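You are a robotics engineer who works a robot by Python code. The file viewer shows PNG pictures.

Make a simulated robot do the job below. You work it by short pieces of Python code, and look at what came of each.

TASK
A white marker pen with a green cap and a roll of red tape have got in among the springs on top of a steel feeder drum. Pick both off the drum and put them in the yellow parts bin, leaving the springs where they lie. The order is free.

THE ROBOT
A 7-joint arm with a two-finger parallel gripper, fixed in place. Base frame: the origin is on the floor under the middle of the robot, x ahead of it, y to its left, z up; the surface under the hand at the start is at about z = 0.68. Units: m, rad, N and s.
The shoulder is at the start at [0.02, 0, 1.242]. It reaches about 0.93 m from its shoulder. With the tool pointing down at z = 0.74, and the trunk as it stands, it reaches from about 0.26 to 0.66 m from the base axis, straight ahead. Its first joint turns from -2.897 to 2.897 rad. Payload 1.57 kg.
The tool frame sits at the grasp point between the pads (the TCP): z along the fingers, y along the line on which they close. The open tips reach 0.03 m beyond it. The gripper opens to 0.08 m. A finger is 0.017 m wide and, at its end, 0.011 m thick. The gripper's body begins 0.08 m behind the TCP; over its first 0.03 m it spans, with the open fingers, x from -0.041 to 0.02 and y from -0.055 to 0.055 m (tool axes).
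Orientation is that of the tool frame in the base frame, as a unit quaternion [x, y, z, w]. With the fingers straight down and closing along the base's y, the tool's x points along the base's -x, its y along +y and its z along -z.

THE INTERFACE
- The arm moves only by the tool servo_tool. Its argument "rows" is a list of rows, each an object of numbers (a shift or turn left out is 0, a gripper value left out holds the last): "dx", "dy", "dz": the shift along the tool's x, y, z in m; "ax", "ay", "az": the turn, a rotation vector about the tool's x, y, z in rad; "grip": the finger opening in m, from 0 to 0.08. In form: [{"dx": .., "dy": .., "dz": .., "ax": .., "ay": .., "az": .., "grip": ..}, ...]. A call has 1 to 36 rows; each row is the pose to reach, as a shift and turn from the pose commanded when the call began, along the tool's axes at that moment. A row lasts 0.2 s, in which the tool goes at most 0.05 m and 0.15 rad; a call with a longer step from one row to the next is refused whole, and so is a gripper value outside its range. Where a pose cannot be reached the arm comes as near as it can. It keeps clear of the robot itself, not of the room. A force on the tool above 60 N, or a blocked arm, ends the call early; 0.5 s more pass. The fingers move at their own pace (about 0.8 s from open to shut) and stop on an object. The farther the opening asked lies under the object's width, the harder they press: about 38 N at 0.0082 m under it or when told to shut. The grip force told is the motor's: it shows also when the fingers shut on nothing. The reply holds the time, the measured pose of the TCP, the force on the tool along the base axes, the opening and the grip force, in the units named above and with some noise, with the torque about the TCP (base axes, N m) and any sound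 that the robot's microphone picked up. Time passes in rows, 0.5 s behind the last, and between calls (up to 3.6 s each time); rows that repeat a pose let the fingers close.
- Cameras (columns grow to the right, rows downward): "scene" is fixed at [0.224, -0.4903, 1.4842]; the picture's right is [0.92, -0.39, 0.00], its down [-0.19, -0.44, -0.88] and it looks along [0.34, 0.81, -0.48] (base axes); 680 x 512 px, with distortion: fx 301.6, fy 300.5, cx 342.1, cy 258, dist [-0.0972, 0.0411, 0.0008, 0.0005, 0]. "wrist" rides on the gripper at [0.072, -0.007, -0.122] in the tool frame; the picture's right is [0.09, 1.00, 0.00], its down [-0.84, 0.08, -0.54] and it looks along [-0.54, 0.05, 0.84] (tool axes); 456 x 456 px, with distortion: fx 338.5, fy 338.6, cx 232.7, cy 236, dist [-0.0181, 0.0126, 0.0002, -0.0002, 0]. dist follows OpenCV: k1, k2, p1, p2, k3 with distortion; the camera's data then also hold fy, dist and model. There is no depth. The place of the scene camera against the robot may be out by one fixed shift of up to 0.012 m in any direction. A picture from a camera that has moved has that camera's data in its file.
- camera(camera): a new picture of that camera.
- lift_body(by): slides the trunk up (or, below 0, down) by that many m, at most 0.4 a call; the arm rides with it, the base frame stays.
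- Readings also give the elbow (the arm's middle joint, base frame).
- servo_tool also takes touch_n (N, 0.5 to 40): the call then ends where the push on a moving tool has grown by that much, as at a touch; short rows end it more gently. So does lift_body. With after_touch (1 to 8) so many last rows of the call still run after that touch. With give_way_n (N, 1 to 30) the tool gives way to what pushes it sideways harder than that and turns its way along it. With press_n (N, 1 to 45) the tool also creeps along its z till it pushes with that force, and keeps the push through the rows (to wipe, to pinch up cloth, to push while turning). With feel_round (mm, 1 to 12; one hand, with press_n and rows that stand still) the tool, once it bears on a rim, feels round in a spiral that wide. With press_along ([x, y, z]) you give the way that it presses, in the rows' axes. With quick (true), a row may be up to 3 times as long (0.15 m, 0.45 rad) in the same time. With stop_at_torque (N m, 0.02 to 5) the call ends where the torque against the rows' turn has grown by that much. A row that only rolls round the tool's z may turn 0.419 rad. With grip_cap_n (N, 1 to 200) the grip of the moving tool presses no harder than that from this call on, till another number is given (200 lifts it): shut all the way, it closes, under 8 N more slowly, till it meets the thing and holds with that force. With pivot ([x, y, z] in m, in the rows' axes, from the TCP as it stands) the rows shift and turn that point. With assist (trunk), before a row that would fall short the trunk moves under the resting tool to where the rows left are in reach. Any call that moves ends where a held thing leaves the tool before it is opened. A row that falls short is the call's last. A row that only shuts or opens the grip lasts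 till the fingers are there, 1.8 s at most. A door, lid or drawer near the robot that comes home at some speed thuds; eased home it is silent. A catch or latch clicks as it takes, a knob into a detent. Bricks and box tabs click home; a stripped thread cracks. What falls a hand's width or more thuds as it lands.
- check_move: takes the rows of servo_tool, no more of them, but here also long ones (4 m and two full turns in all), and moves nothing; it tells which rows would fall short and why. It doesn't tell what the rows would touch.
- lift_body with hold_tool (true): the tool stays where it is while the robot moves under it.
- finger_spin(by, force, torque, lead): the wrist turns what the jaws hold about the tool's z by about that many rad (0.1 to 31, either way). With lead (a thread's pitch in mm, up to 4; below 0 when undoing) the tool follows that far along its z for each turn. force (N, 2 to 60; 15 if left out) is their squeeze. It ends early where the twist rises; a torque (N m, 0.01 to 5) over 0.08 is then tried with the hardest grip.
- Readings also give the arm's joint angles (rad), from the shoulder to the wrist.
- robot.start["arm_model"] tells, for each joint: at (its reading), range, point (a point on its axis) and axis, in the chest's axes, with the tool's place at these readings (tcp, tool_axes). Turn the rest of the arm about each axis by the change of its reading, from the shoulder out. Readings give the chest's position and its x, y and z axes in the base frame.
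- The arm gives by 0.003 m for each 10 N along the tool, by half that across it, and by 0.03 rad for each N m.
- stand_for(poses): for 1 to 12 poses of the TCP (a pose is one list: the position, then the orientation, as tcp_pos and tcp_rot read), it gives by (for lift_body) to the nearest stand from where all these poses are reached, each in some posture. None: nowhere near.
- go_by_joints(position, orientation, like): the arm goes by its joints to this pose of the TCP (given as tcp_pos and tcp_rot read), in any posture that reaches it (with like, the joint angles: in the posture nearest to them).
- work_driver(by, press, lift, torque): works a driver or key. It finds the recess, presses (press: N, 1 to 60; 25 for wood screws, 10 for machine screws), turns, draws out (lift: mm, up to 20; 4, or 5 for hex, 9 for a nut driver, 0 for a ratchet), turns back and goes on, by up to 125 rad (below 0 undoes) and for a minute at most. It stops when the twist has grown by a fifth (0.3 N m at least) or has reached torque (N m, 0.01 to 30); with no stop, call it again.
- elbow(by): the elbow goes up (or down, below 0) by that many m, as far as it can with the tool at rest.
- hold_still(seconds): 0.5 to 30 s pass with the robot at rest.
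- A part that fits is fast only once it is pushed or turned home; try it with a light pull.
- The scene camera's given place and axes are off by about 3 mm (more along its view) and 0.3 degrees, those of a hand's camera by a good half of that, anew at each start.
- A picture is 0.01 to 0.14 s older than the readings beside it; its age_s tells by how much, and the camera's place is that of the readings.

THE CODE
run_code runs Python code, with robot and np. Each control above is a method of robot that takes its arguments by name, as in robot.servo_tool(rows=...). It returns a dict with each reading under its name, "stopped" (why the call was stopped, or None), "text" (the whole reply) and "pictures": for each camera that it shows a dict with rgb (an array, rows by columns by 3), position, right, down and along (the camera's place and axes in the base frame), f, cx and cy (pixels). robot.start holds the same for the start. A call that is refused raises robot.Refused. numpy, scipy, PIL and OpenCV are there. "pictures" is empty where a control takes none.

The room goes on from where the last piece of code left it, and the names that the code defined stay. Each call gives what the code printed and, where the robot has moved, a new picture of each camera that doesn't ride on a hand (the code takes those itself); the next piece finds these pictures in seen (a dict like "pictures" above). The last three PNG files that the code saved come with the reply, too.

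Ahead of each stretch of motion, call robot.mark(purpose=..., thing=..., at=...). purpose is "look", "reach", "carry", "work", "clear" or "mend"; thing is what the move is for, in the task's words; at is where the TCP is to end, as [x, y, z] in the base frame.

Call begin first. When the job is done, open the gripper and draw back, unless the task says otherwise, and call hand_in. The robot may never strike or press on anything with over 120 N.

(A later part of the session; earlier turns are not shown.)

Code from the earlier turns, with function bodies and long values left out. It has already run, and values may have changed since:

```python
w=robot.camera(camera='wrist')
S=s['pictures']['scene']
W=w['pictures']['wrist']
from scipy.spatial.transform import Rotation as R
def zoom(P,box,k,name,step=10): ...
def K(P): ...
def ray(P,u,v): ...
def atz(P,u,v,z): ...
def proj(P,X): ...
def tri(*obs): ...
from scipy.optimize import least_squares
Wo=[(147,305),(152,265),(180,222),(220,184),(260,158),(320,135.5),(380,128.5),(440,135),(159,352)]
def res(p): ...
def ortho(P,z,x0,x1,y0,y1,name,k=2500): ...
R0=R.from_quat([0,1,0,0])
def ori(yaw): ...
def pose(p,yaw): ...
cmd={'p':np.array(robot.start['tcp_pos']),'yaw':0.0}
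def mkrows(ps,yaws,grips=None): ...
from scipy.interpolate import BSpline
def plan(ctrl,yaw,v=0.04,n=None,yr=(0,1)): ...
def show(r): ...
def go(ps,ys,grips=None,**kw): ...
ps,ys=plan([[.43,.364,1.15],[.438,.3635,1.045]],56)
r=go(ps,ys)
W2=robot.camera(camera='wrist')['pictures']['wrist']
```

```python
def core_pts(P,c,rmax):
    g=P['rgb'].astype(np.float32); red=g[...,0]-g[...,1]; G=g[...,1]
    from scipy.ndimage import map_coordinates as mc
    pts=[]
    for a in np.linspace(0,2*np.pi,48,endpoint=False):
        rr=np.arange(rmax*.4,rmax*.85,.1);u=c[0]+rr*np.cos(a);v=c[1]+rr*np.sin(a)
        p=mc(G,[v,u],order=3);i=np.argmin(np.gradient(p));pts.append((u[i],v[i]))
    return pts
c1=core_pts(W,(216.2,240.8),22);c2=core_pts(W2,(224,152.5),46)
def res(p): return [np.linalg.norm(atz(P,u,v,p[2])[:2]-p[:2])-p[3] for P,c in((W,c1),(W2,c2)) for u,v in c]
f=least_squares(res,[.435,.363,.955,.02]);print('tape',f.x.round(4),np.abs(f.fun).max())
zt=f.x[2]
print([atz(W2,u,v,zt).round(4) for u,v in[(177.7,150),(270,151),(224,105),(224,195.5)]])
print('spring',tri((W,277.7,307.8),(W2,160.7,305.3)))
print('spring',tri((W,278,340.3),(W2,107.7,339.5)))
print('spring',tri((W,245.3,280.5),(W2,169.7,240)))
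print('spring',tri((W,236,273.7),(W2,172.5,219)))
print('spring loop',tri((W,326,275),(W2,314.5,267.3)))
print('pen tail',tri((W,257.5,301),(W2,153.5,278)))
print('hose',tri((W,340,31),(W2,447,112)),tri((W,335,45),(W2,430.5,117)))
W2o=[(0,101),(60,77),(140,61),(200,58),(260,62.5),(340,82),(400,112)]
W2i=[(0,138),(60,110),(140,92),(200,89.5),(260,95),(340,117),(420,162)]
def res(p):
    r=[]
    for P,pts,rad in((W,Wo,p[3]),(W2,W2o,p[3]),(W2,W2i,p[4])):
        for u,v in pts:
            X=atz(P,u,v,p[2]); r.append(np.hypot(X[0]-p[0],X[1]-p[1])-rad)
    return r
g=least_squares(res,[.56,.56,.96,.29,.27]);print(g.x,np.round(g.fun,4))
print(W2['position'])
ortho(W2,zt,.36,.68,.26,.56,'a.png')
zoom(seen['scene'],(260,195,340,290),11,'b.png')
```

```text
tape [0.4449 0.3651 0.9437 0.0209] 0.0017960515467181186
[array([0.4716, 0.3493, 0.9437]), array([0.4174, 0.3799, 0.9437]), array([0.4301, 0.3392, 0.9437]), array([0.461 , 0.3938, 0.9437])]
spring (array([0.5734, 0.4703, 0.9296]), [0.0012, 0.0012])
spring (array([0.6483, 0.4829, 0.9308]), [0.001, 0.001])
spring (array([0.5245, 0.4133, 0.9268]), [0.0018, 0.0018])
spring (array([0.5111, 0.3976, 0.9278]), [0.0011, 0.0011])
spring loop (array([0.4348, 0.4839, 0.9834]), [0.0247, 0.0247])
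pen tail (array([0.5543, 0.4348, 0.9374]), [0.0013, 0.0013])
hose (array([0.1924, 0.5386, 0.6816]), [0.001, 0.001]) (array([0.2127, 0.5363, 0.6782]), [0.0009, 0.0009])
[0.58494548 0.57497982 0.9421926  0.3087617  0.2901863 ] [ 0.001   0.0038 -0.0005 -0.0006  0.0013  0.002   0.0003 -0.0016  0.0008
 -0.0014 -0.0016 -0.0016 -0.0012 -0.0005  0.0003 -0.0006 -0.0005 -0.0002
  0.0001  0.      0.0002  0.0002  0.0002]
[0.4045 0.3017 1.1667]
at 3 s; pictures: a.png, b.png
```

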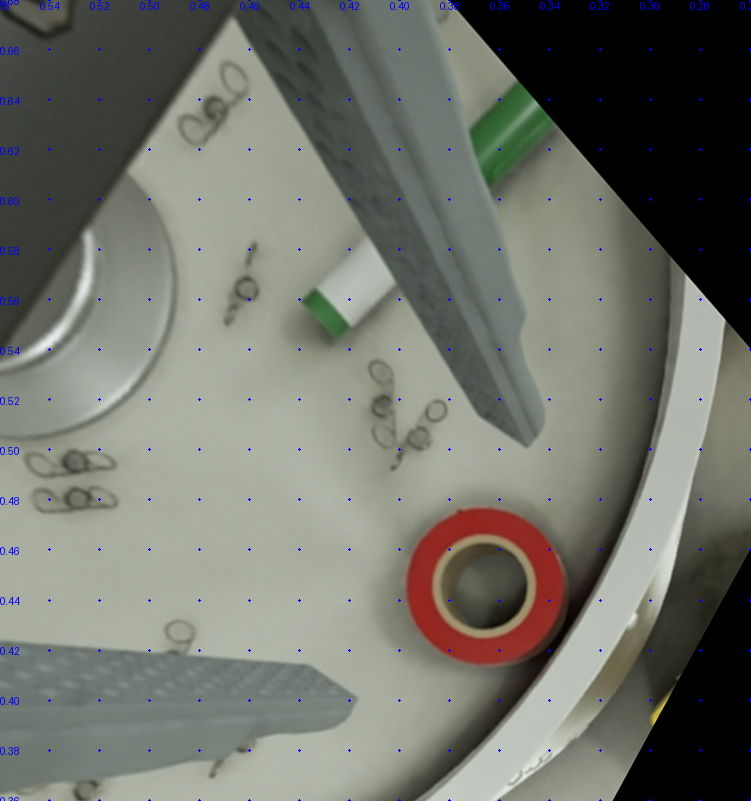

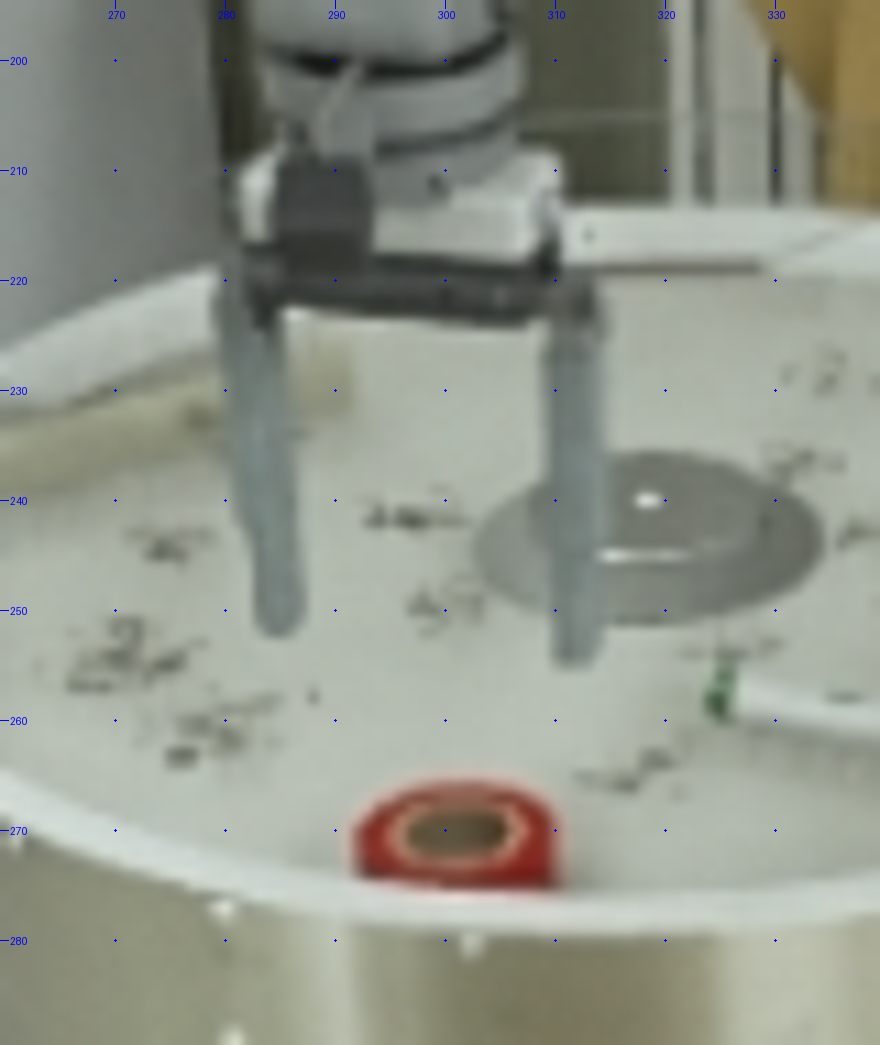

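```python
T={'W':(np.array(w['tcp_pos'] if 'tcp_pos' in w else robot.start['tcp_pos']),R0,W),'W2':(np.array(r['tcp_pos']),R.from_quat(r['tcp_rot']),W2)}
def corr(P,dp,dr):
    Q=dict(P);Rr=R.from_rotvec(dr);Q['position']=P['position']+dp
    for k in('right','down','along'):Q[k]=Rr.apply(P[k])
    return Q
def cams(p):
    C={k:corr(P,Rt.apply(p[:3]),Rt.apply(p[3:6])) for k,(t,Rt,P) in T.items()}
    C['S']=corr(S,p[6:9],p[9:12]);return C
def cc(P,c,z):
    X=np.array([atz(P,u,v,z)[:2] for u,v in c]);q=least_squares(lambda p:np.linalg.norm(X-p[:2],axis=1)-p[2],[*X.mean(0),.02],loss='soft_l1',f_scale=.0003).x
    return tuple(proj(P,[q[0],q[1],z])[0])
obs={'tape':{'S':(301,270.2),'W':cc(W,c1,zt),'W2':cc(W2,c2,zt)},
'tail':{'S':(324.6,257.5),'W':(257.5,301),'W2':(153.5,278)},
'joint':{'S':(346,261.8),'W':(214.5,326.5)},'capend':{'S':(359.3,264.2),'W':(192.7,339.5)},
'hub':{'S':(318.4,240),'W':(339,320.5)},
's1':{'W':(277.7,307.8),'W2':(160.7,305.3),'S':(326.3,253.6)},'s2':{'W':(278,340.3),'W2':(107.7,339.5),'S':(343,249.3)},
's3':{'W':(245.3,280.5),'W2':(169.7,240),'S':(319,263.6)},'s4':{'W':(236,273.7),'W2':(172.5,219),'S':(316.2,265.8)},
'bFL':{'S':(270.2,349),'W':(101,84)},'bFR':{'S':(292.5,318.7),'W':(179.5,157)},'bBL':{'S':(343,369.5),'W':(21,186)},
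'screw':{'S':(248.6,347.8),'W':(220,41.5)},'h1':{'W':(340,31),'W2':(447,112),'S':(233,317.3)},'h2':{'W':(335,45),'W2':(430.5,117),'S':(238.3,316.8)}}
known=[('W','W',[.0085,-.04,.03],(142.7,169.8)),('W','W',[.0085,.04,.03],(313,184.5)),('W','W',[-.0085,-.04,.03],(144,200)),('W','W',[-.0085,.04,.03],(306,213.5)),
('S','W',[0,-.045,.03],(237.7,220.8)),('S','W2',[0,-.045,.03],(311.5,254.3)),('S','W2',[0,.045,.03],(285,251.5))]
def BA():
    names=list(obs)
    def res(p):
        C=cams(p);o=list(p[:3]/.002)+list(p[3:6]/.003)+list(p[6:9]/.008)+list(p[9:12]/.005)
        for i,n in enumerate(names):
            for k,uv in obs[n].items(): o+=list((proj(C[k],p[12+3*i:15+3*i])[0]-uv)/.7)
        for k,t,x,uv in known: o+=list((proj(C[k],T[t][0]+T[t][1].apply(x))[0]-uv)/1.)
        return o
    C0=cams(np.zeros(12))
    x0=np.r_[np.zeros(12),np.concatenate([tri(*[(C0[k],*uv) for k,uv in obs[n].items()])[0] for n in names])]
    b=least_squares(res,x0,x_scale=.003);print(b.x[:12].round(4),b.cost,np.abs(b.fun).max())
    X={n:b.x[12+3*i:15+3*i] for i,n in enumerate(names)}
    for n in X:print(n,X[n].round(4))
    return b.x[:12],X
cal,X=BA();C=cams(cal)
print('bBR',atz(C['S'],358,334.5,X['bFR'][2]))
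```

```text
[-0.0008  0.0015  0.0023 -0.0026 -0.0011 -0.0025  0.0059  0.0006 -0.0104
 -0.0036 -0.0027 -0.0029] 10.281114757473746 1.3516266752290846
tape [0.4437 0.3674 0.945 ]
tail [0.5537 0.4377 0.9359]
joint [0.6141 0.3752 0.9374]
capend [0.6501 0.3409 0.9366]
hub [0.5752 0.5694 0.9449]
s1 [0.5724 0.473  0.9286]
s2 [0.6488 0.4866 0.9281]
s3 [0.5234 0.416  0.9265]
s4 [0.509  0.3996 0.9288]
bFL [0.2869 0.1887 0.8049]
bFR [0.384  0.2994 0.804 ]
bBL [0.4584 0.0373 0.8024]
screw [0.2262 0.3481 0.6815]
h1 [0.1926 0.5394 0.6849]
h2 [0.2129 0.537  0.6821]
bBR [0.55647137 0.14611222 0.80396009]
at 3 s; pictures: none, as the robot has not moved
```

```python
robot.mark(purpose='reach',thing='roll of red tape',at=[.4432,.3676,.961])
ps,ys=plan([[.4432,.3676,1.02],[.4432,.3676,.961]],56,v=.022)
r=go(ps,ys)
if r['stopped'] is None and abs(r['force'][2])<4:
    r=go([cmd['p']],[56],[0.0],grip_cap_n=16)
W3=robot.camera(camera='wrist')['pictures']['wrist']
zoom(W3,(0,0,456,380),2,'a.png',20)
```

```text
{'stopped': None, 'clock': 4.4, 'tcp_pos': [0.4443, 0.3686, 0.9587], 'tcp_rot': [-0.469, 0.883, 0.0, -0.003], 'force': [-0.6, 0.1, -0.4], 'finger_gap': 0.0802, 'finger_force': 0.1, 'joint angles': [-0.592, 0.972, 0.19, 1.468, -0.232, 0.728, -0.101], 'elbow': [0.2798, 0.1821, 1.416]}
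{'stopped': None, 'clock': 5.8, 'tcp_pos': [0.4442, 0.3686, 0.9587], 'tcp_rot': [-0.469, 0.883, 0.0, -0.002], 'force': [0.8, 0.4, 0.3], 'finger_gap': 0.0607, 'finger_force': 13.6, 'joint angles': [-0.592, 0.972, 0.19, 1.47, -0.234, 0.726, -0.101], 'elbow': [0.2798, 0.1821, 1.416]}
at 6 s; pictures: scene, a.png
```

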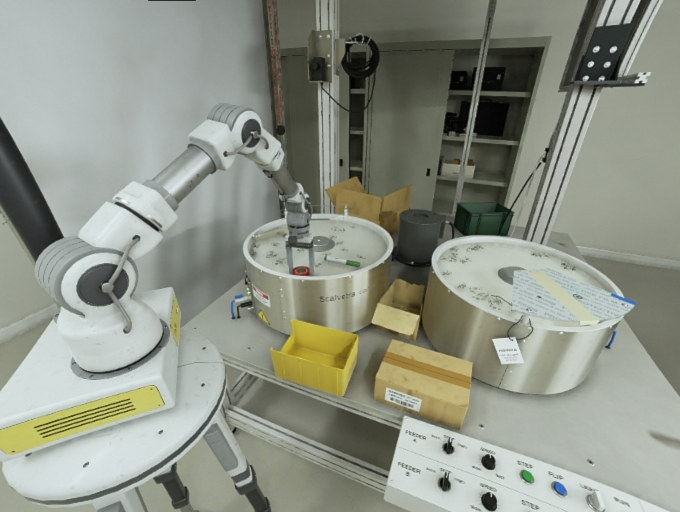

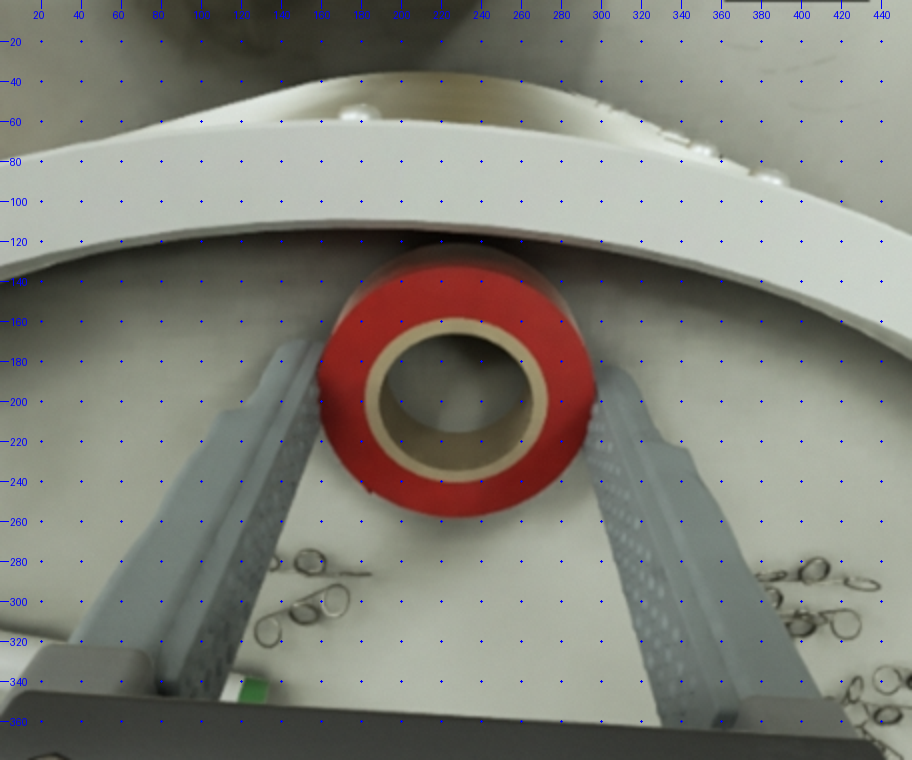

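```python
bc=np.array([.4215,.1679]);bu=np.array([.749,-.663]);bv=np.array([.663,.749])
tp=bc-.04*bu-.025*bv
ps,ys=plan([[.4436,.368,1.0],[.44,.36,1.045],[*tp,1.04],[*tp,.86]],48.5,v=.04)
print(np.c_[ps,np.hypot(ps[:,0]-.577,ps[:,1]-.57)].round(3))
rad=np.hypot(ps[:,0]-.577,ps[:,1]-.57)
assert all(ps[(rad>.247)&(rad<.36),2]>1.0)
print(robot.check_move(rows=mkrows(ps,ys))['text'])
robot.mark(purpose='carry',thing='roll of red tape',at=[float(tp[0]),float(tp[1]),.718])
r=go(ps,ys)
W4=robot.camera(camera='wrist')['pictures']['wrist']
T['W4']=(np.array(r['tcp_pos']),R.from_quat(r['tcp_rot']),W4)
zoom(W4,(0,0,456,380),3,'a.png',20)
```

```text
[[0.443 0.368 0.965 0.243]
 [0.443 0.368 0.976 0.243]
 [0.443 0.367 0.995 0.243]
 [0.442 0.364 1.02  0.246]
 [0.434 0.344 1.037 0.267]
 [0.423 0.312 1.042 0.301]
 [0.41  0.276 1.043 0.338]
 [0.398 0.24  1.037 0.376]
 [0.387 0.21  1.014 0.407]
 [0.381 0.193 0.982 0.425]
 [0.378 0.183 0.949 0.435]
 [0.376 0.179 0.919 0.44 ]
 [0.375 0.177 0.894 0.442]
 [0.375 0.176 0.875 0.443]
 [0.375 0.176 0.864 0.443]
 [0.375 0.176 0.86  0.443]]
every row is in reach
{'stopped': None, 'clock': 9.3, 'tcp_pos': [0.3745, 0.1765, 0.8594], 'tcp_rot': [-0.412, 0.911, -0.001, -0.002], 'force': [0.2, -0.5, -0.3], 'finger_gap': 0.0607, 'finger_force': 13.2, 'joint angles': [-0.422, 0.974, 0.045, 2.032, -0.267, 0.147, -0.138], 'elbow': [0.3098, 0.1311, 1.4193]}
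at 9 s; pictures: scene, a.png
```

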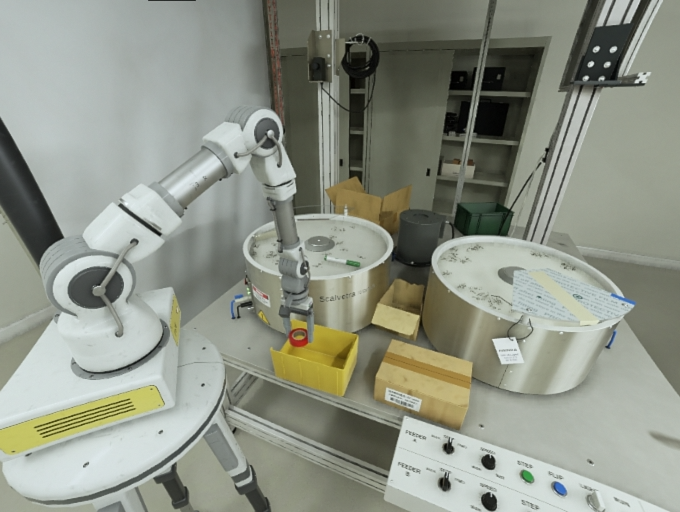

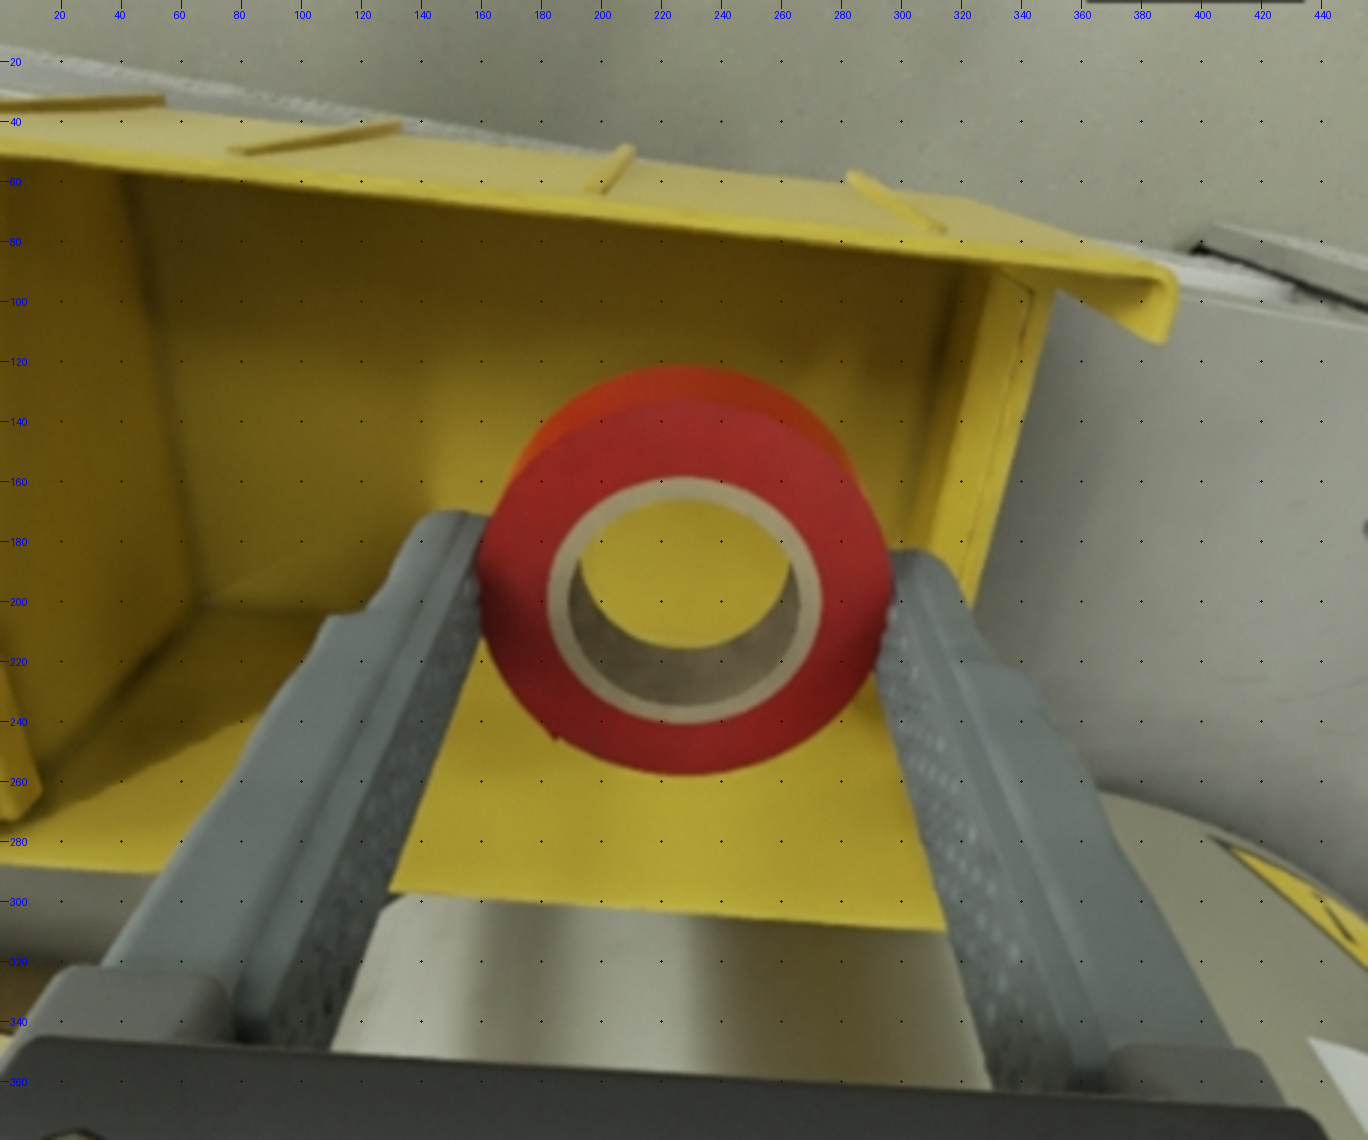

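```python
C=cams(cal)
def bl(X): d=np.array(X[:2])-bc; return np.round([d@bu,d@bv,X[2]],4)
a=tri((C['W'],101.5,83.5),(C['W4'],391,88));print(a,bl(a[0]))
a=tri((C['W'],108,88.5),(C['W4'],386,113.5));print(a,bl(a[0]))
a=tri((C['W'],126,74.5),(C['W4'],323,66));print('bottom',a,bl(a[0]))
for uv in[(0,51),(200,72),(380,93),(0,287),(200,302),(310,310),(3,273),(13,262)]:print(uv,bl(atz(C['W4'],*uv,.804)))
for uv in[(67,200),(43,60),(318,95),(303,170)]:print('floor',uv,bl(atz(C['W4'],*uv,.686)))
print('tcp',bl(r['tcp_pos']))
for uv in[(228,133),(228,258),(159,195),(297,195)]:print('tape',uv,bl(atz(C['W4'],*uv,.8594-.0137)))
ps,ys=plan([[*tp,.717]],48.5,v=.03);print(robot.check_move(rows=mkrows(ps,ys))['text'])
```

```text
(array([0.2862, 0.1888, 0.8036]), [0.0004, 0.0004]) [-0.1152 -0.074   0.8036]
(array([0.2924, 0.1979, 0.8046]), [0.0003, 0.0003]) [-0.1166 -0.0631  0.8046]
bottom (array([0.2909, 0.1898, 0.6772]), [0.0003, 0.0003]) [-0.1123 -0.0702  0.6772]
(0, 51) [ 0.0679 -0.0723  0.804 ]
(200, 72) [-0.0232 -0.0723  0.804 ]
(380, 93) [-0.1106 -0.0717  0.804 ]
(0, 287) [0.1063 0.0734 0.804 ]
(200, 302) [-0.03    0.0742  0.804 ]
(310, 310) [-0.1088  0.0747  0.804 ]
(3, 273) [0.101  0.0607 0.804 ]
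(13, 262) [0.0921 0.0507 0.804 ]
floor (67, 200) [0.1076 0.0668 0.686 ]
floor (43, 60) [ 0.1064 -0.0543  0.686 ]
floor (318, 95) [-0.1112 -0.0498  0.686 ]
floor (303, 170) [-0.1124  0.015   0.686 ]
tcp [-0.0409 -0.0247  0.8594]
tape (228, 133) [-0.0381 -0.0569  0.8457]
tape (228, 258) [-0.0436  0.0035  0.8457]
tape (159, 195) [-0.0108 -0.0274  0.8457]
tape (297, 195) [-0.0704 -0.0331  0.8457]
every row is in reach
at 9 s; pictures: scene
```

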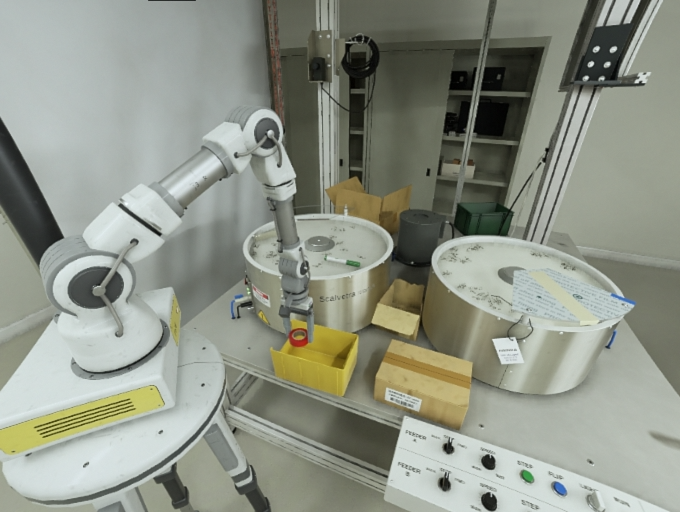

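```python
tp=bc-.04*bu-.024*bv
robot.mark(purpose='carry',thing='roll of red tape',at=[float(tp[0]),float(tp[1]),.716])
ps,ys=plan([[*tp,.729]],48.5,v=.028)
r=go(ps,ys)
if r['stopped'] is None and np.linalg.norm(r['force'])<3:
    zs=np.arange(.726,.7075,-.003)
    r=go([[*tp,z] for z in zs],[48.5]*len(zs),touch_n=2.5)
W5=robot.camera(camera='wrist')['pictures']['wrist']
zoom(W5,(0,0,456,380),2,'a.png',20)
```

```text
{'stopped': None, 'clock': 11.3, 'tcp_pos': [0.3756, 0.1777, 0.7276], 'tcp_rot': [-0.412, 0.911, -0.001, -0.001], 'force': [0.0, -0.1, -0.8], 'finger_gap': 0.0607, 'finger_force': 13.4, 'joint angles': [-0.459, 1.339, 0.005, 1.785, -0.264, 0.023, -0.127], 'elbow': [0.3403, 0.1595, 1.2896]}
{'stopped': "stopped in row 6: the force on the tool changed by as much as was asked; the commanded pose now lies on the row's line, as far along as the tool got", 'clock': 12.9, 'tcp_pos': [0.3765, 0.1771, 0.7169], 'tcp_rot': [-0.412, 0.911, -0.001, -0.002], 'force': [0.5, -0.3, 0.9], 'finger_gap': 0.0607, 'finger_force': 13.3, 'joint angles': [-0.457, 1.367, 0.003, 1.761, -0.264, 0.019, -0.127], 'elbow': [0.3411, 0.159, 1.2834]}
at 13 s; pictures: scene, a.png
```

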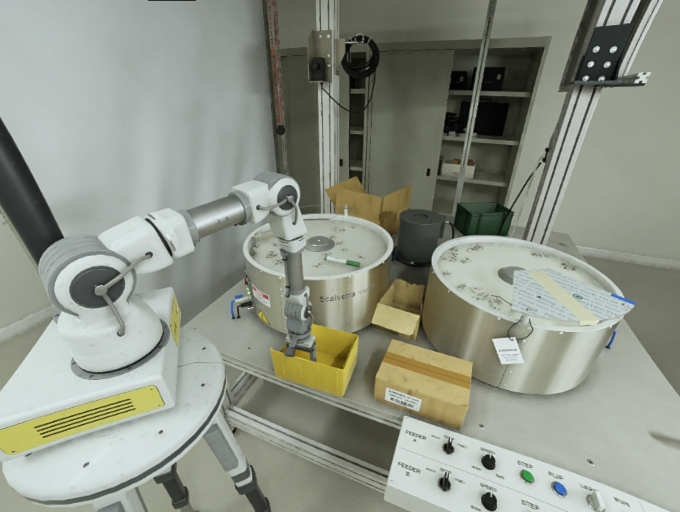

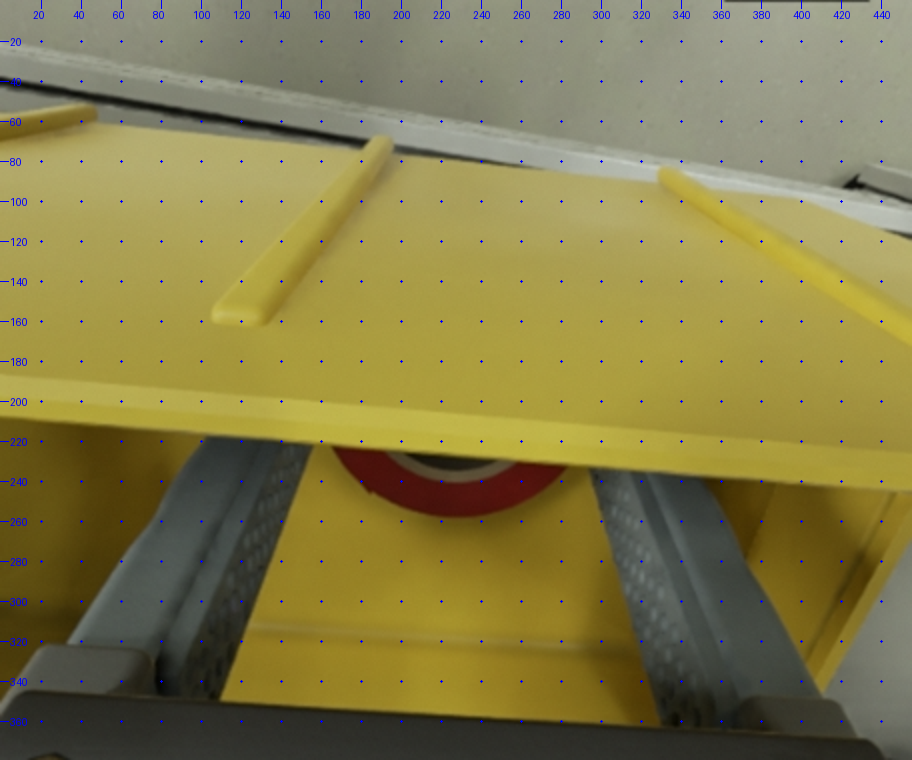

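```python
cmd['p']=np.array([*tp,.7169]);cmd['yaw']=48.5
robot.mark(purpose='clear',thing='roll of red tape',at=[float(tp[0]),float(tp[1]),.87])
ps,ys=plan([[*tp,.87]],48.5,v=.036)
r=go([cmd['p']]+list(ps),[48.5]+list(ys),[.076]*(len(ps)+1))
W6=robot.camera(camera='wrist')['pictures']['wrist']
T['W6']=(np.array(r['tcp_pos']),R.from_quat(r['tcp_rot']),W6)
zoom(W6,(0,0,456,380),2,'a.png',20)
from scipy.spatial.transform import Slerp
cmd['R']=ori(48.5)
def oriL(yaw,lean): return ori(yaw)*R.from_euler('x',-lean,degrees=True)
def rowsR(ps,Rs,grips=None):
    rows=[]
    for i,(p,Q) in enumerate(zip(ps,Rs)):
        d=cmd['R'].inv().apply(np.array(p)-cmd['p']);a=(cmd['R'].inv()*Q).as_rotvec()
        q=dict(zip(('dx','dy','dz','ax','ay','az'),map(float,np.r_[d,a])))
        if grips is not None and grips[i] is not None:q['grip']=float(grips[i])
        rows.append(q)
    return rows
for lean in(0,4,6,8,10,12):
    Q=oriL(-45,lean);z=Q.apply([0,0,1]);tip=np.array([.602,.389,.93])
    P=[tip-.11*z,tip-.03*z]
    print(lean,z.round(3),robot.check_move(rows=rowsR([[.42,.21,1.04]]+P,[ori(10),Q,Q]))['text'],robot.stand_for(poses=[[float(x) for x in np.r_[p,Q.as_quat()]] for p in P])['text'],np.linalg.norm(tip-.255*z-[.02,0,1.243]).round(3))
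```

```text
{'stopped': None, 'clock': 15.3, 'tcp_pos': [0.3741, 0.177, 0.8694], 'tcp_rot': [-0.412, 0.911, 0.0, 0.0], 'force': [0.1, -0.3, 0.0], 'finger_gap': 0.0759, 'finger_force': 0.0, 'joint angles': [-0.419, 0.944, 0.049, 2.047, -0.262, 0.157, -0.141], 'elbow': [0.3062, 0.126, 1.4262]}
0 [ 0.  0. -1.] every row is in reach by: None 0.702
4 [ 0.049  0.049 -0.998] every row is in reach by: None 0.685
6 [ 0.074  0.074 -0.995] every row is in reach by: None 0.677
8 [ 0.098  0.098 -0.99 ] every row is in reach by: 0.0 0.668
10 [ 0.123  0.123 -0.985] every row is in reach by: 0.0 0.66
12 [ 0.147  0.147 -0.978] every row is in reach by: 0.0 0.651
at 15 s; pictures: scene, a.png
```

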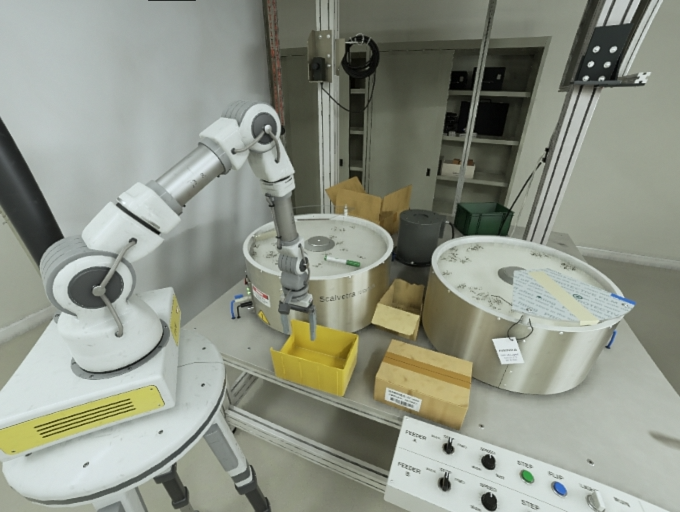

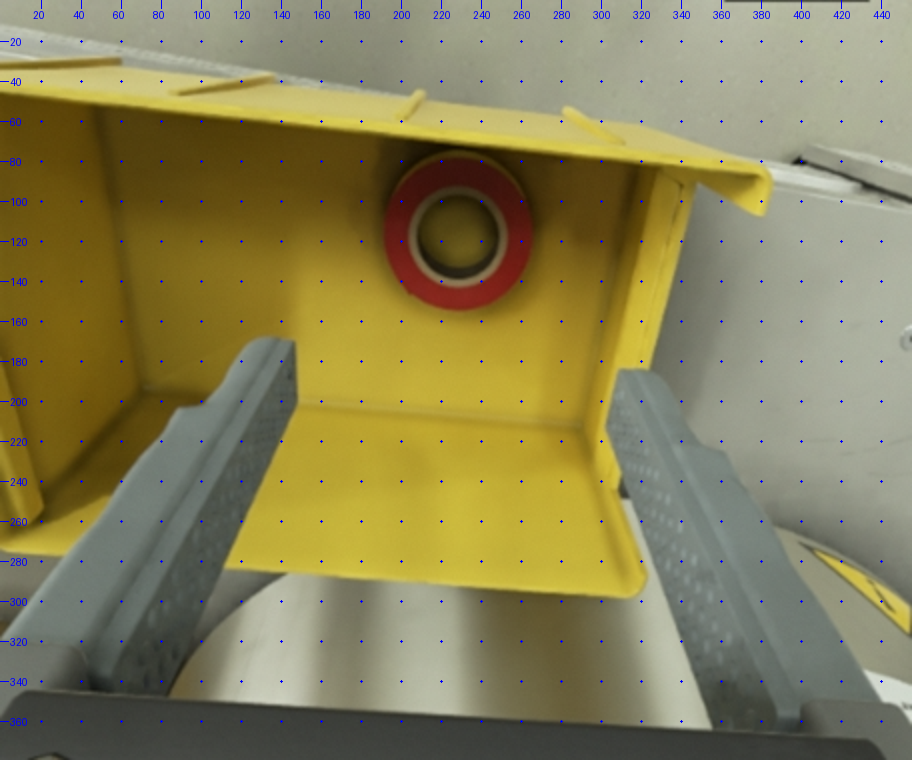

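```python
def planR(ctrl,Q,v=0.04):
    Cc=np.array([cmd['p']]+[np.array(c,float) for c in ctrl]);k=min(2,len(Cc)-1)
    t=np.r_[[0]*k,np.linspace(0,1,len(Cc)-k+1),[1]*k]
    B=BSpline(t,Cc,k)(np.linspace(0,1,600));L=np.r_[0,np.cumsum(np.linalg.norm(np.diff(B,axis=0),axis=1))]
    ang=(cmd['R'].inv()*Q).magnitude();m=3
    while True:
        s=(1-np.cos(np.pi*np.arange(0,m+1)/m))/2
        if np.diff(s).max()*L[-1]<=v and np.diff(s).max()*ang<=.14:break
        m+=1
    ps=np.stack([np.interp(s*L[-1],L,B[:,j]) for j in range(3)],1)
    sl=Slerp([0,1],R.concatenate([cmd['R'],Q]))
    return ps[1:],[sl(x) for x in np.clip(s[1:],0,1)]
def goR(ps,Rs,grips=None,**kw):
    r=robot.servo_tool(rows=rowsR(ps,Rs,grips),**kw);show(r)
    if r['stopped'] is None: cmd['p']=np.array(ps[-1],float);cmd['R']=Rs[-1]
    else: cmd['p']=np.array(r['tcp_pos']);cmd['R']=R.from_quat(r['tcp_rot'])
    return r
Qp=oriL(-45,6);zp=Qp.apply([0,0,1]);tip=np.array([.602,.389,.932]);hov=tip-.085*zp
ps,Rs=planR([[*tp,1.05],[.57,.357,1.07],hov],Qp,v=.042)
rad=np.hypot(ps[:,0]-.577,ps[:,1]-.57);print(np.c_[ps,rad].round(3))
assert all(ps[(rad>.24)&(rad<.37),2]>1.0)
txt=robot.check_move(rows=rowsR(ps,Rs))['text'];print(txt);assert 'every row' in txt
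robot.mark(purpose='reach',thing='white marker pen with a green cap',at=[float(x) for x in tip-.03*zp])
r=goR(ps,Rs,[None]*5+[.04]*(len(ps)-5))
W7=robot.camera(camera='wrist')['pictures']['wrist']
T['W7']=(np.array(r['tcp_pos']),R.from_quat(r['tcp_rot']),W7)
print(cmd['p'],Qp.as_quat())
zoom(W7,(0,0,456,380),3,'a.png',20)
```

```text
[[0.376 0.176 0.873 0.442]
 [0.376 0.177 0.882 0.442]
 [0.376 0.177 0.897 0.441]
 [0.377 0.178 0.917 0.44 ]
 [0.38  0.181 0.941 0.436]
 [0.386 0.186 0.969 0.429]
 [0.395 0.195 0.998 0.417]
 [0.411 0.209 1.025 0.397]
 [0.432 0.229 1.046 0.37 ]
 [0.458 0.253 1.057 0.339]
 [0.484 0.277 1.061 0.307]
 [0.509 0.301 1.061 0.278]
 [0.533 0.322 1.059 0.252]
 [0.553 0.342 1.054 0.229]
 [0.57  0.358 1.046 0.212]
 [0.582 0.37  1.035 0.2  ]
 [0.59  0.377 1.026 0.193]
 [0.594 0.381 1.019 0.189]
 [0.596 0.383 1.017 0.188]]
every row is in reach
{'stopped': None, 'clock': 19.6, 'tcp_pos': [0.5957, 0.3823, 1.016], 'tcp_rot': [0.384, 0.922, 0.049, 0.019], 'force': [-0.2, 0.4, 0.2], 'finger_gap': 0.0396, 'finger_force': 0.1, 'joint angles': [-0.66, 1.178, -0.211, 0.831, 0.25, 1.051, 1.262], 'elbow': [0.2973, 0.2038, 1.3494]}
[0.59571741 0.38271741 1.01653436] [0.38215898 0.92261339 0.04835212 0.0200281 ]
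at 20 s; pictures: scene, a.png
```

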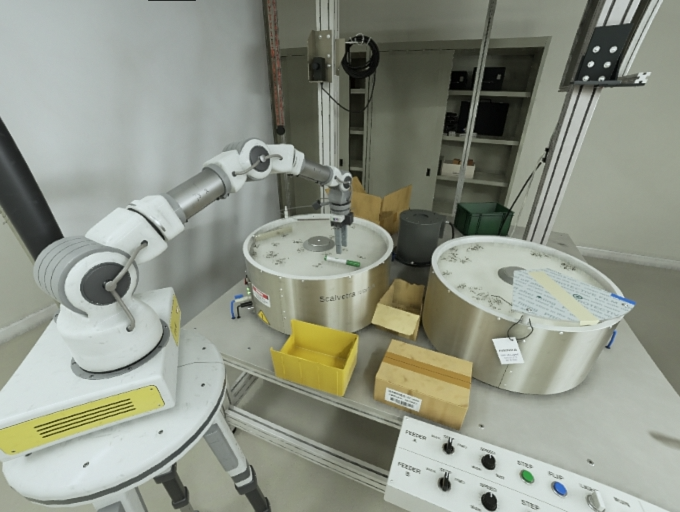

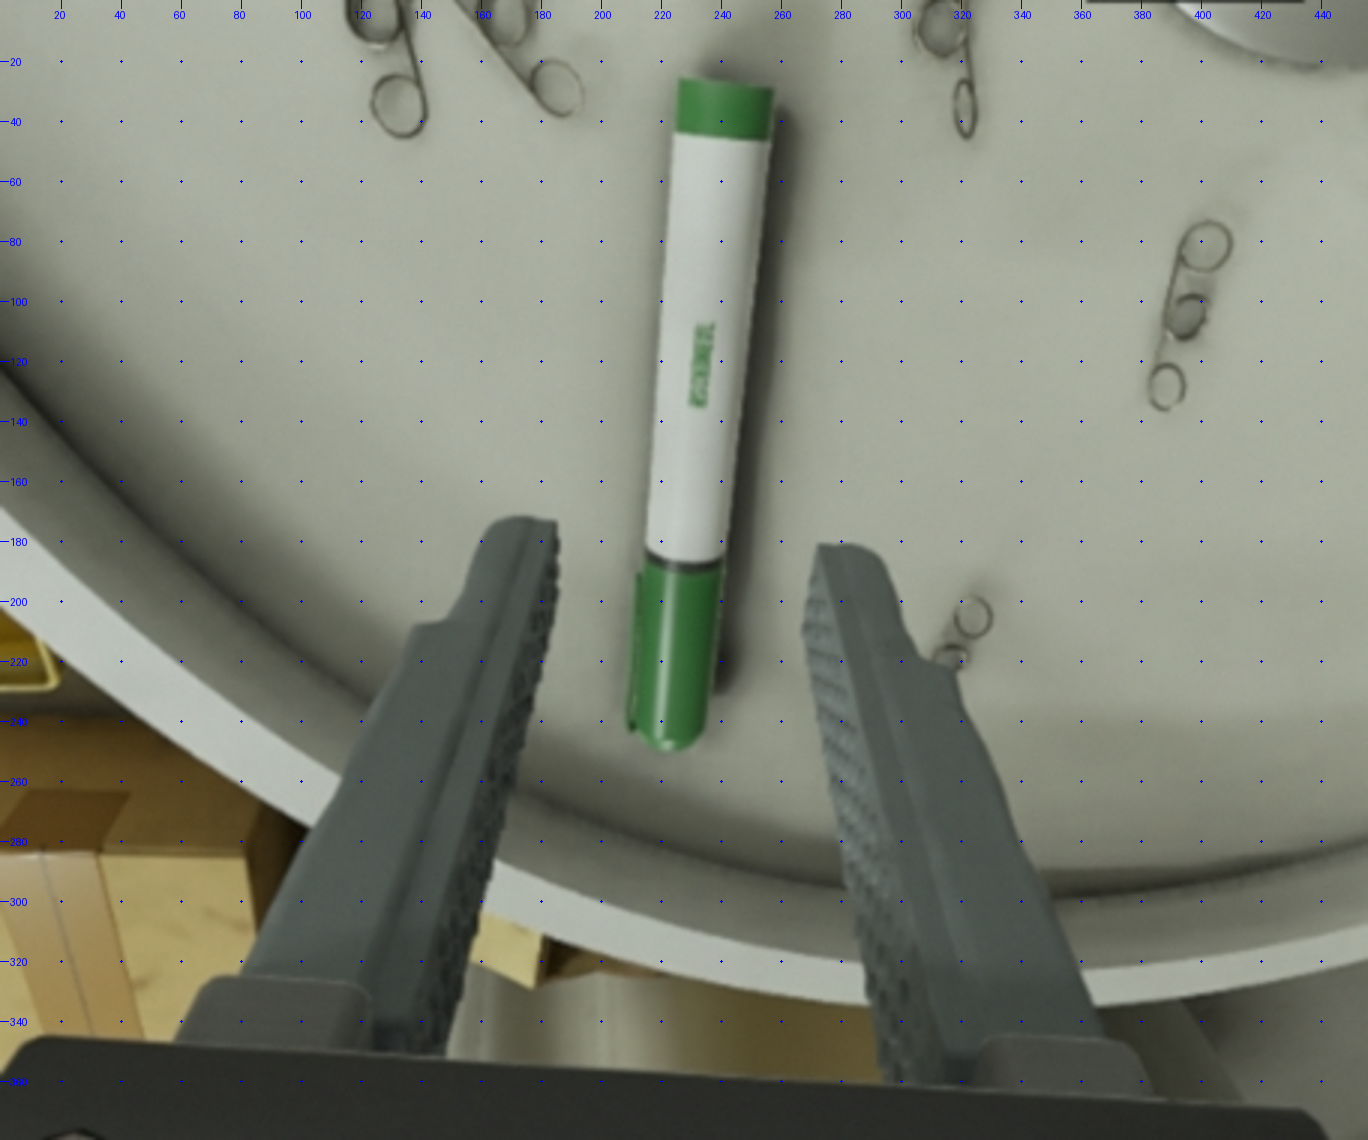

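```python
obs['tail']['W7']=(241.5,27.2);obs['joint']['W7']=(227.7,183);obs['capend']['W7']=(222.7,242)
obs['s1']['W7']=(313,8.5);obs['s2']['W7']=(395,104.7);obs['s3']['W7']=(168.5,6);obs['s4']['W7']=(124,5)
obs['s5']={'W':(228.6,351.2),'W7':(316.5,219.5),'S':(360,256.6)}
obs['l1']={'W':(229.5,279),'W2':(155,218.3),'W7':(132.5,34.5)}
obs['l2']={'W':(244.3,288.5),'W2':(156,247.7),'W7':(185,28.5)}
cal,X=BA();C=cams(cal)
for a,b in[((225.5,26),(257.7,29)),((214.5,181),(241.5,183))]:
    A,B=atz(C['W7'],*a,.936),atz(C['W7'],*b,.936);print((A+B)/2,np.linalg.norm(A-B))
t,Rt,_=T['W7']
for n in('tail','joint','capend'):print(n,Rt.inv().apply(X[n]-t).round(4))
```

```text
[-0.0005  0.0014  0.0013 -0.0038  0.0007 -0.0011  0.0053 -0.0013 -0.01
 -0.0031 -0.0011 -0.0039] 21.317269440373344 2.058579856192669
tape [0.4435 0.3674 0.9443]
tail [0.554  0.4375 0.9354]
joint [0.6153 0.3762 0.9352]
capend [0.6494 0.3428 0.9337]
hub [0.5756 0.5698 0.9443]
s1 [0.5724 0.4725 0.9284]
s2 [0.6487 0.4863 0.9278]
s3 [0.5236 0.4154 0.9262]
s4 [0.5094 0.399  0.9283]
bFL [0.2858 0.1886 0.8041]
bFR [0.3833 0.2995 0.803 ]
bBL [0.4575 0.0366 0.8012]
screw [0.2249 0.3487 0.6804]
h1 [0.1913 0.5401 0.6846]
h2 [0.2116 0.5376 0.6816]
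s5 [0.6857 0.4045 0.9273]
l1 [0.5207 0.3921 0.9281]
l2 [0.5361 0.415  0.9298]
[0.55408077 0.43738827 0.936     ] 0.016615162140699666
[0.61461736 0.37718725 0.936     ] 0.017569773082132218
tail [0.0684 0.0007 0.0813]
joint [-0.0184  0.0011  0.0813]
capend [-0.0661  0.0017  0.0827]
at 20 s; pictures: none, as the robot has not moved
```

```python
tip=np.array([.6025,.3893,.9315]);gp=tip-.03*zp
robot.mark(purpose='reach',thing='white marker pen with a green cap',at=[float(x) for x in gp])
ps,Rs=planR([gp],Qp,v=.016)
r=goR(ps,Rs)
if r['stopped'] is None and abs(r['force'][2])<3:
    r=goR([gp],[Qp],[0.0],grip_cap_n=16)
W8=robot.camera(camera='wrist')['pictures']['wrist']
zoom(W8,(0,0,456,380),2,'a.png',20)
```

```text
{'stopped': None, 'clock': 21.1, 'tcp_pos': [0.601, 0.3881, 0.9614], 'tcp_rot': [0.383, 0.922, 0.047, 0.019], 'force': [-0.2, -0.6, -0.4], 'finger_gap': 0.0396, 'finger_force': 0.1, 'joint angles': [-0.653, 1.306, -0.202, 0.735, 0.253, 1.018, 1.272], 'elbow': [0.3064, 0.212, 1.3036]}
{'stopped': None, 'clock': 22.8, 'tcp_pos': [0.6011, 0.3882, 0.9615], 'tcp_rot': [0.383, 0.922, 0.048, 0.019], 'force': [0.4, -0.2, 0.7], 'finger_gap': 0.0158, 'finger_force': 14.7, 'joint angles': [-0.653, 1.306, -0.202, 0.735, 0.253, 1.018, 1.272], 'elbow': [0.3064, 0.212, 1.3036]}
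at 23 s; pictures: scene, a.png
```

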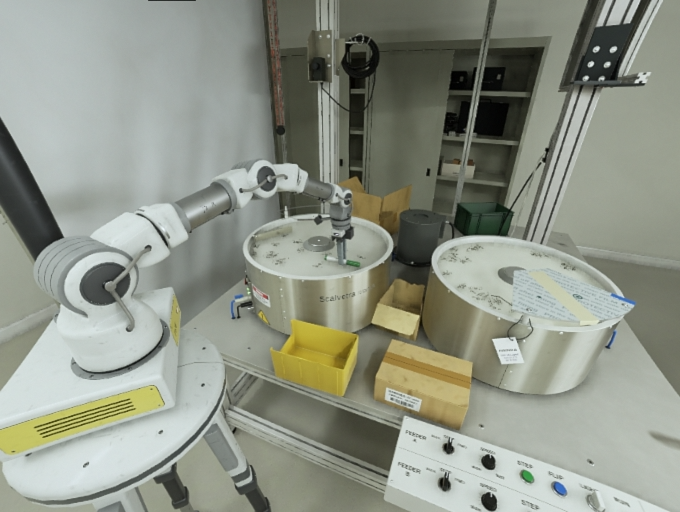

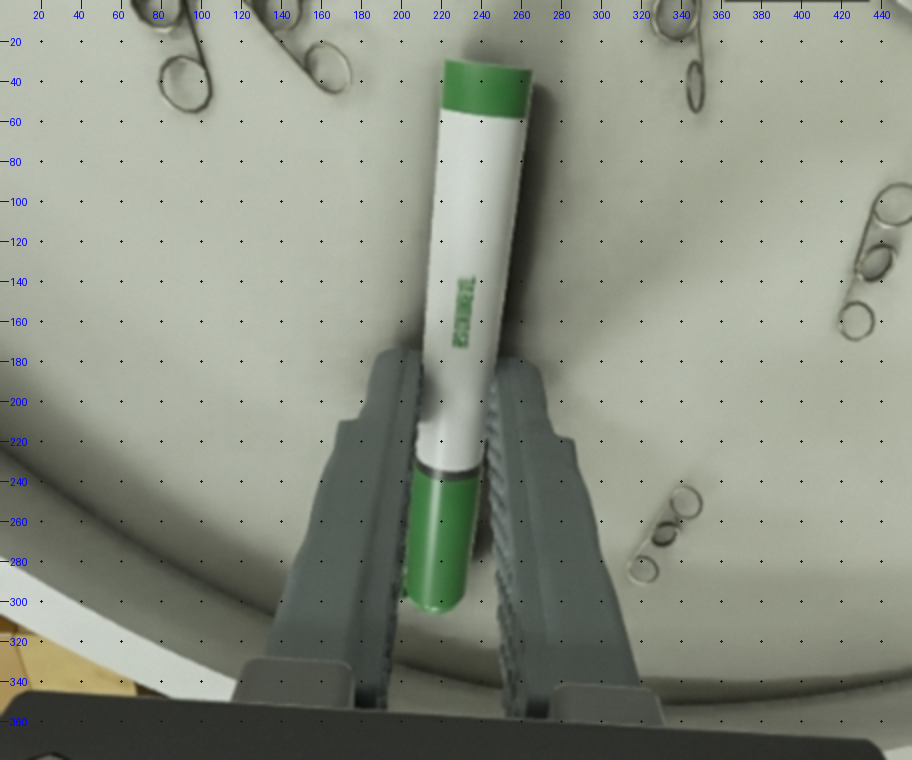

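```python
t,Rt,_=T['W6']
for uv in[(10,345),(0,353),(432,370),(441,379)]:print('body',Rt.inv().apply(atz(C['W6'],*uv,t[2]+.08)-t).round(4))
for uv in[(229,78),(229,154.5),(191.5,116),(266,116)]:print('tape',bl(atz(C['W6'],*uv,.703)))
pp=bc+.016*bu+.012*bv;Qb=ori(-50)
ps,Rs=planR([gp-.04*zp,[.585,.37,1.05],[*pp,1.05],[*pp,.86]],Qb,v=.042)
rad=np.hypot(ps[:,0]-.577,ps[:,1]-.57);print(np.c_[ps,rad].round(3))
assert all(ps[(rad>.2)&(rad<.37),2]>1.005)
txt=robot.check_move(rows=rowsR(ps,Rs))['text'];print(txt);assert 'every row' in txt
robot.mark(purpose='carry',thing='white marker pen with a green cap',at=[float(pp[0]),float(pp[1]),.72])
r=goR(ps,Rs)
W9=robot.camera(camera='wrist')['pictures']['wrist']
T['W9']=(np.array(r['tcp_pos']),R.from_quat(r['tcp_rot']),W9)
zoom(W9,(0,0,456,380),2,'a.png',20)
```

```text
body [ 0.0179 -0.0406 -0.08  ]
body [ 0.0154 -0.043  -0.08  ]
body [ 0.0179  0.0385 -0.08  ]
body [ 0.0153  0.0415 -0.08  ]
tape [-0.0377 -0.0568  0.703 ]
tape [-0.0434  0.0043  0.703 ]
tape [-0.0097 -0.0252  0.703 ]
tape [-0.0707 -0.0312  0.703 ]
[[0.6   0.387 0.965 0.185]
 [0.599 0.386 0.975 0.185]
 [0.597 0.384 0.992 0.187]
 [0.594 0.38  1.015 0.191]
 [0.584 0.367 1.036 0.203]
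 [0.565 0.341 1.045 0.229]
 [0.544 0.312 1.049 0.26 ]
 [0.521 0.28  1.05  0.295]
 [0.498 0.247 1.048 0.332]
 [0.477 0.217 1.033 0.367]
 [0.461 0.194 1.006 0.394]
 [0.451 0.18  0.974 0.41 ]
 [0.446 0.172 0.942 0.419]
 [0.443 0.169 0.914 0.423]
 [0.442 0.167 0.891 0.425]
 [0.442 0.166 0.874 0.426]
 [0.441 0.166 0.864 0.426]
 [0.441 0.166 0.86  0.426]]
every row is in reach
{'stopped': 'stopped in row 9: the held thing left the tool; the commanded pose is now the measured one', 'clock': 24.9, 'tcp_pos': [0.5195, 0.2757, 1.0516], 'tcp_rot': [0.398, 0.917, 0.029, 0.013], 'force': [0.3, 0.6, -0.4], 'finger_gap': 0.0, 'finger_force': 0.0, 'joint angles': [-0.644, 0.792, -0.218, 1.508, 0.237, 0.805, 1.152], 'elbow': [0.2469, 0.1642, 1.4693]}
at 25 s; pictures: scene, a.png
```

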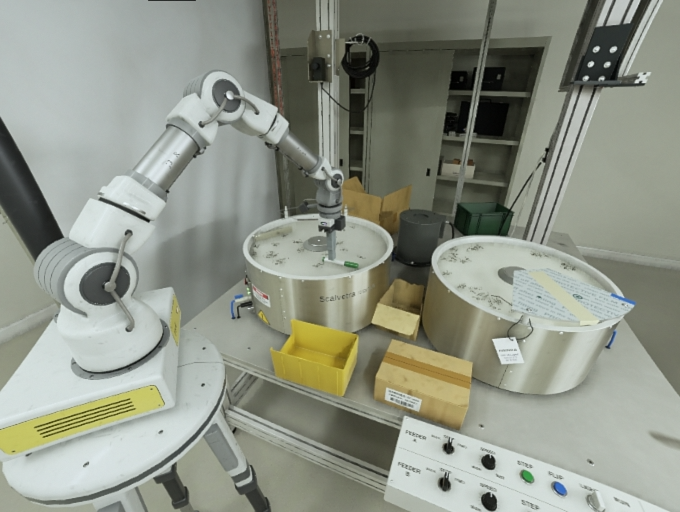

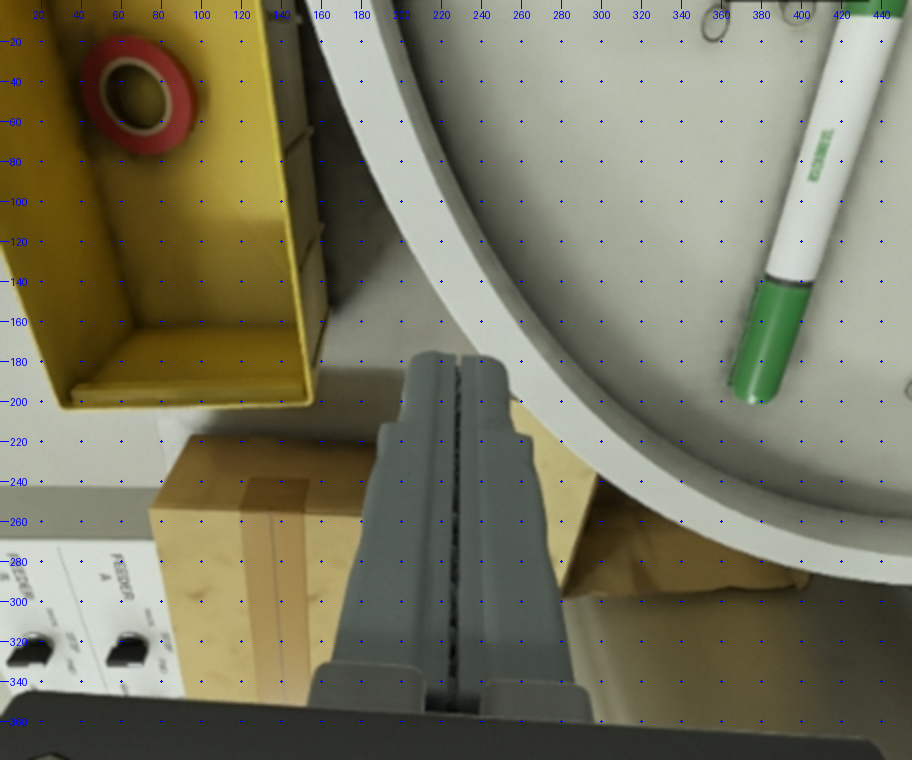

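```python
print(r['text'])
C=cams(cal)
for uv in[(434,6.5),(394.5,137),(376.5,194)]:print(atz(C['W9'],*uv,.935).round(4))
print('loops',atz(C['W9'],356.3,11.5,.928),atz(C['W9'],398.5,4,.929),X['l1'],X['l2'])
ortho(C['W9'],.935,.48,.72,.25,.5,'a.png',k=3500)
ortho(C['W7'],.935,.48,.72,.25,.5,'b.png',k=3500)
zoom(W8,(170,140,290,260),9,'c.png',10)
```

```text
clock: 24.9
tcp_pos: [0.5195, 0.2757, 1.0516]
tcp_rot: [0.398, 0.917, 0.029, 0.013]
force: [0.3, 0.6, -0.4]
torque: [0.0, 0.0, 0.0]
finger_gap: 0.0
finger_force: 0.0
joint angles: [-0.644, 0.792, -0.218, 1.508, 0.237, 0.805, 1.152]
elbow: [0.2469, 0.1642, 1.4693]
joints allow a turn about the tool's z of: [2.269, -4.887]
trunk travel left (down, up): [-0.422, 0.058]
chest position: [-0.0002, -0.0008, 1.2429]
chest axes: [[1.0, 0.0, -0.0001], [0.0, 1.0, -0.0002], [0.0001, 0.0002, 1.0]]
stopped in row 9: the held thing left the tool; the commanded pose is now the measured one
[0.5469 0.4259 0.935 ]
[0.6033 0.3713 0.935 ]
[0.6357 0.339  0.935 ]
loops [0.5192561 0.390959  0.928    ] [0.53308025 0.41231792 0.929     ] [0.52070056 0.39212662 0.92808522] [0.53608753 0.41497967 0.92980056]
at 25 s; pictures: a.png, b.png, c.png
```

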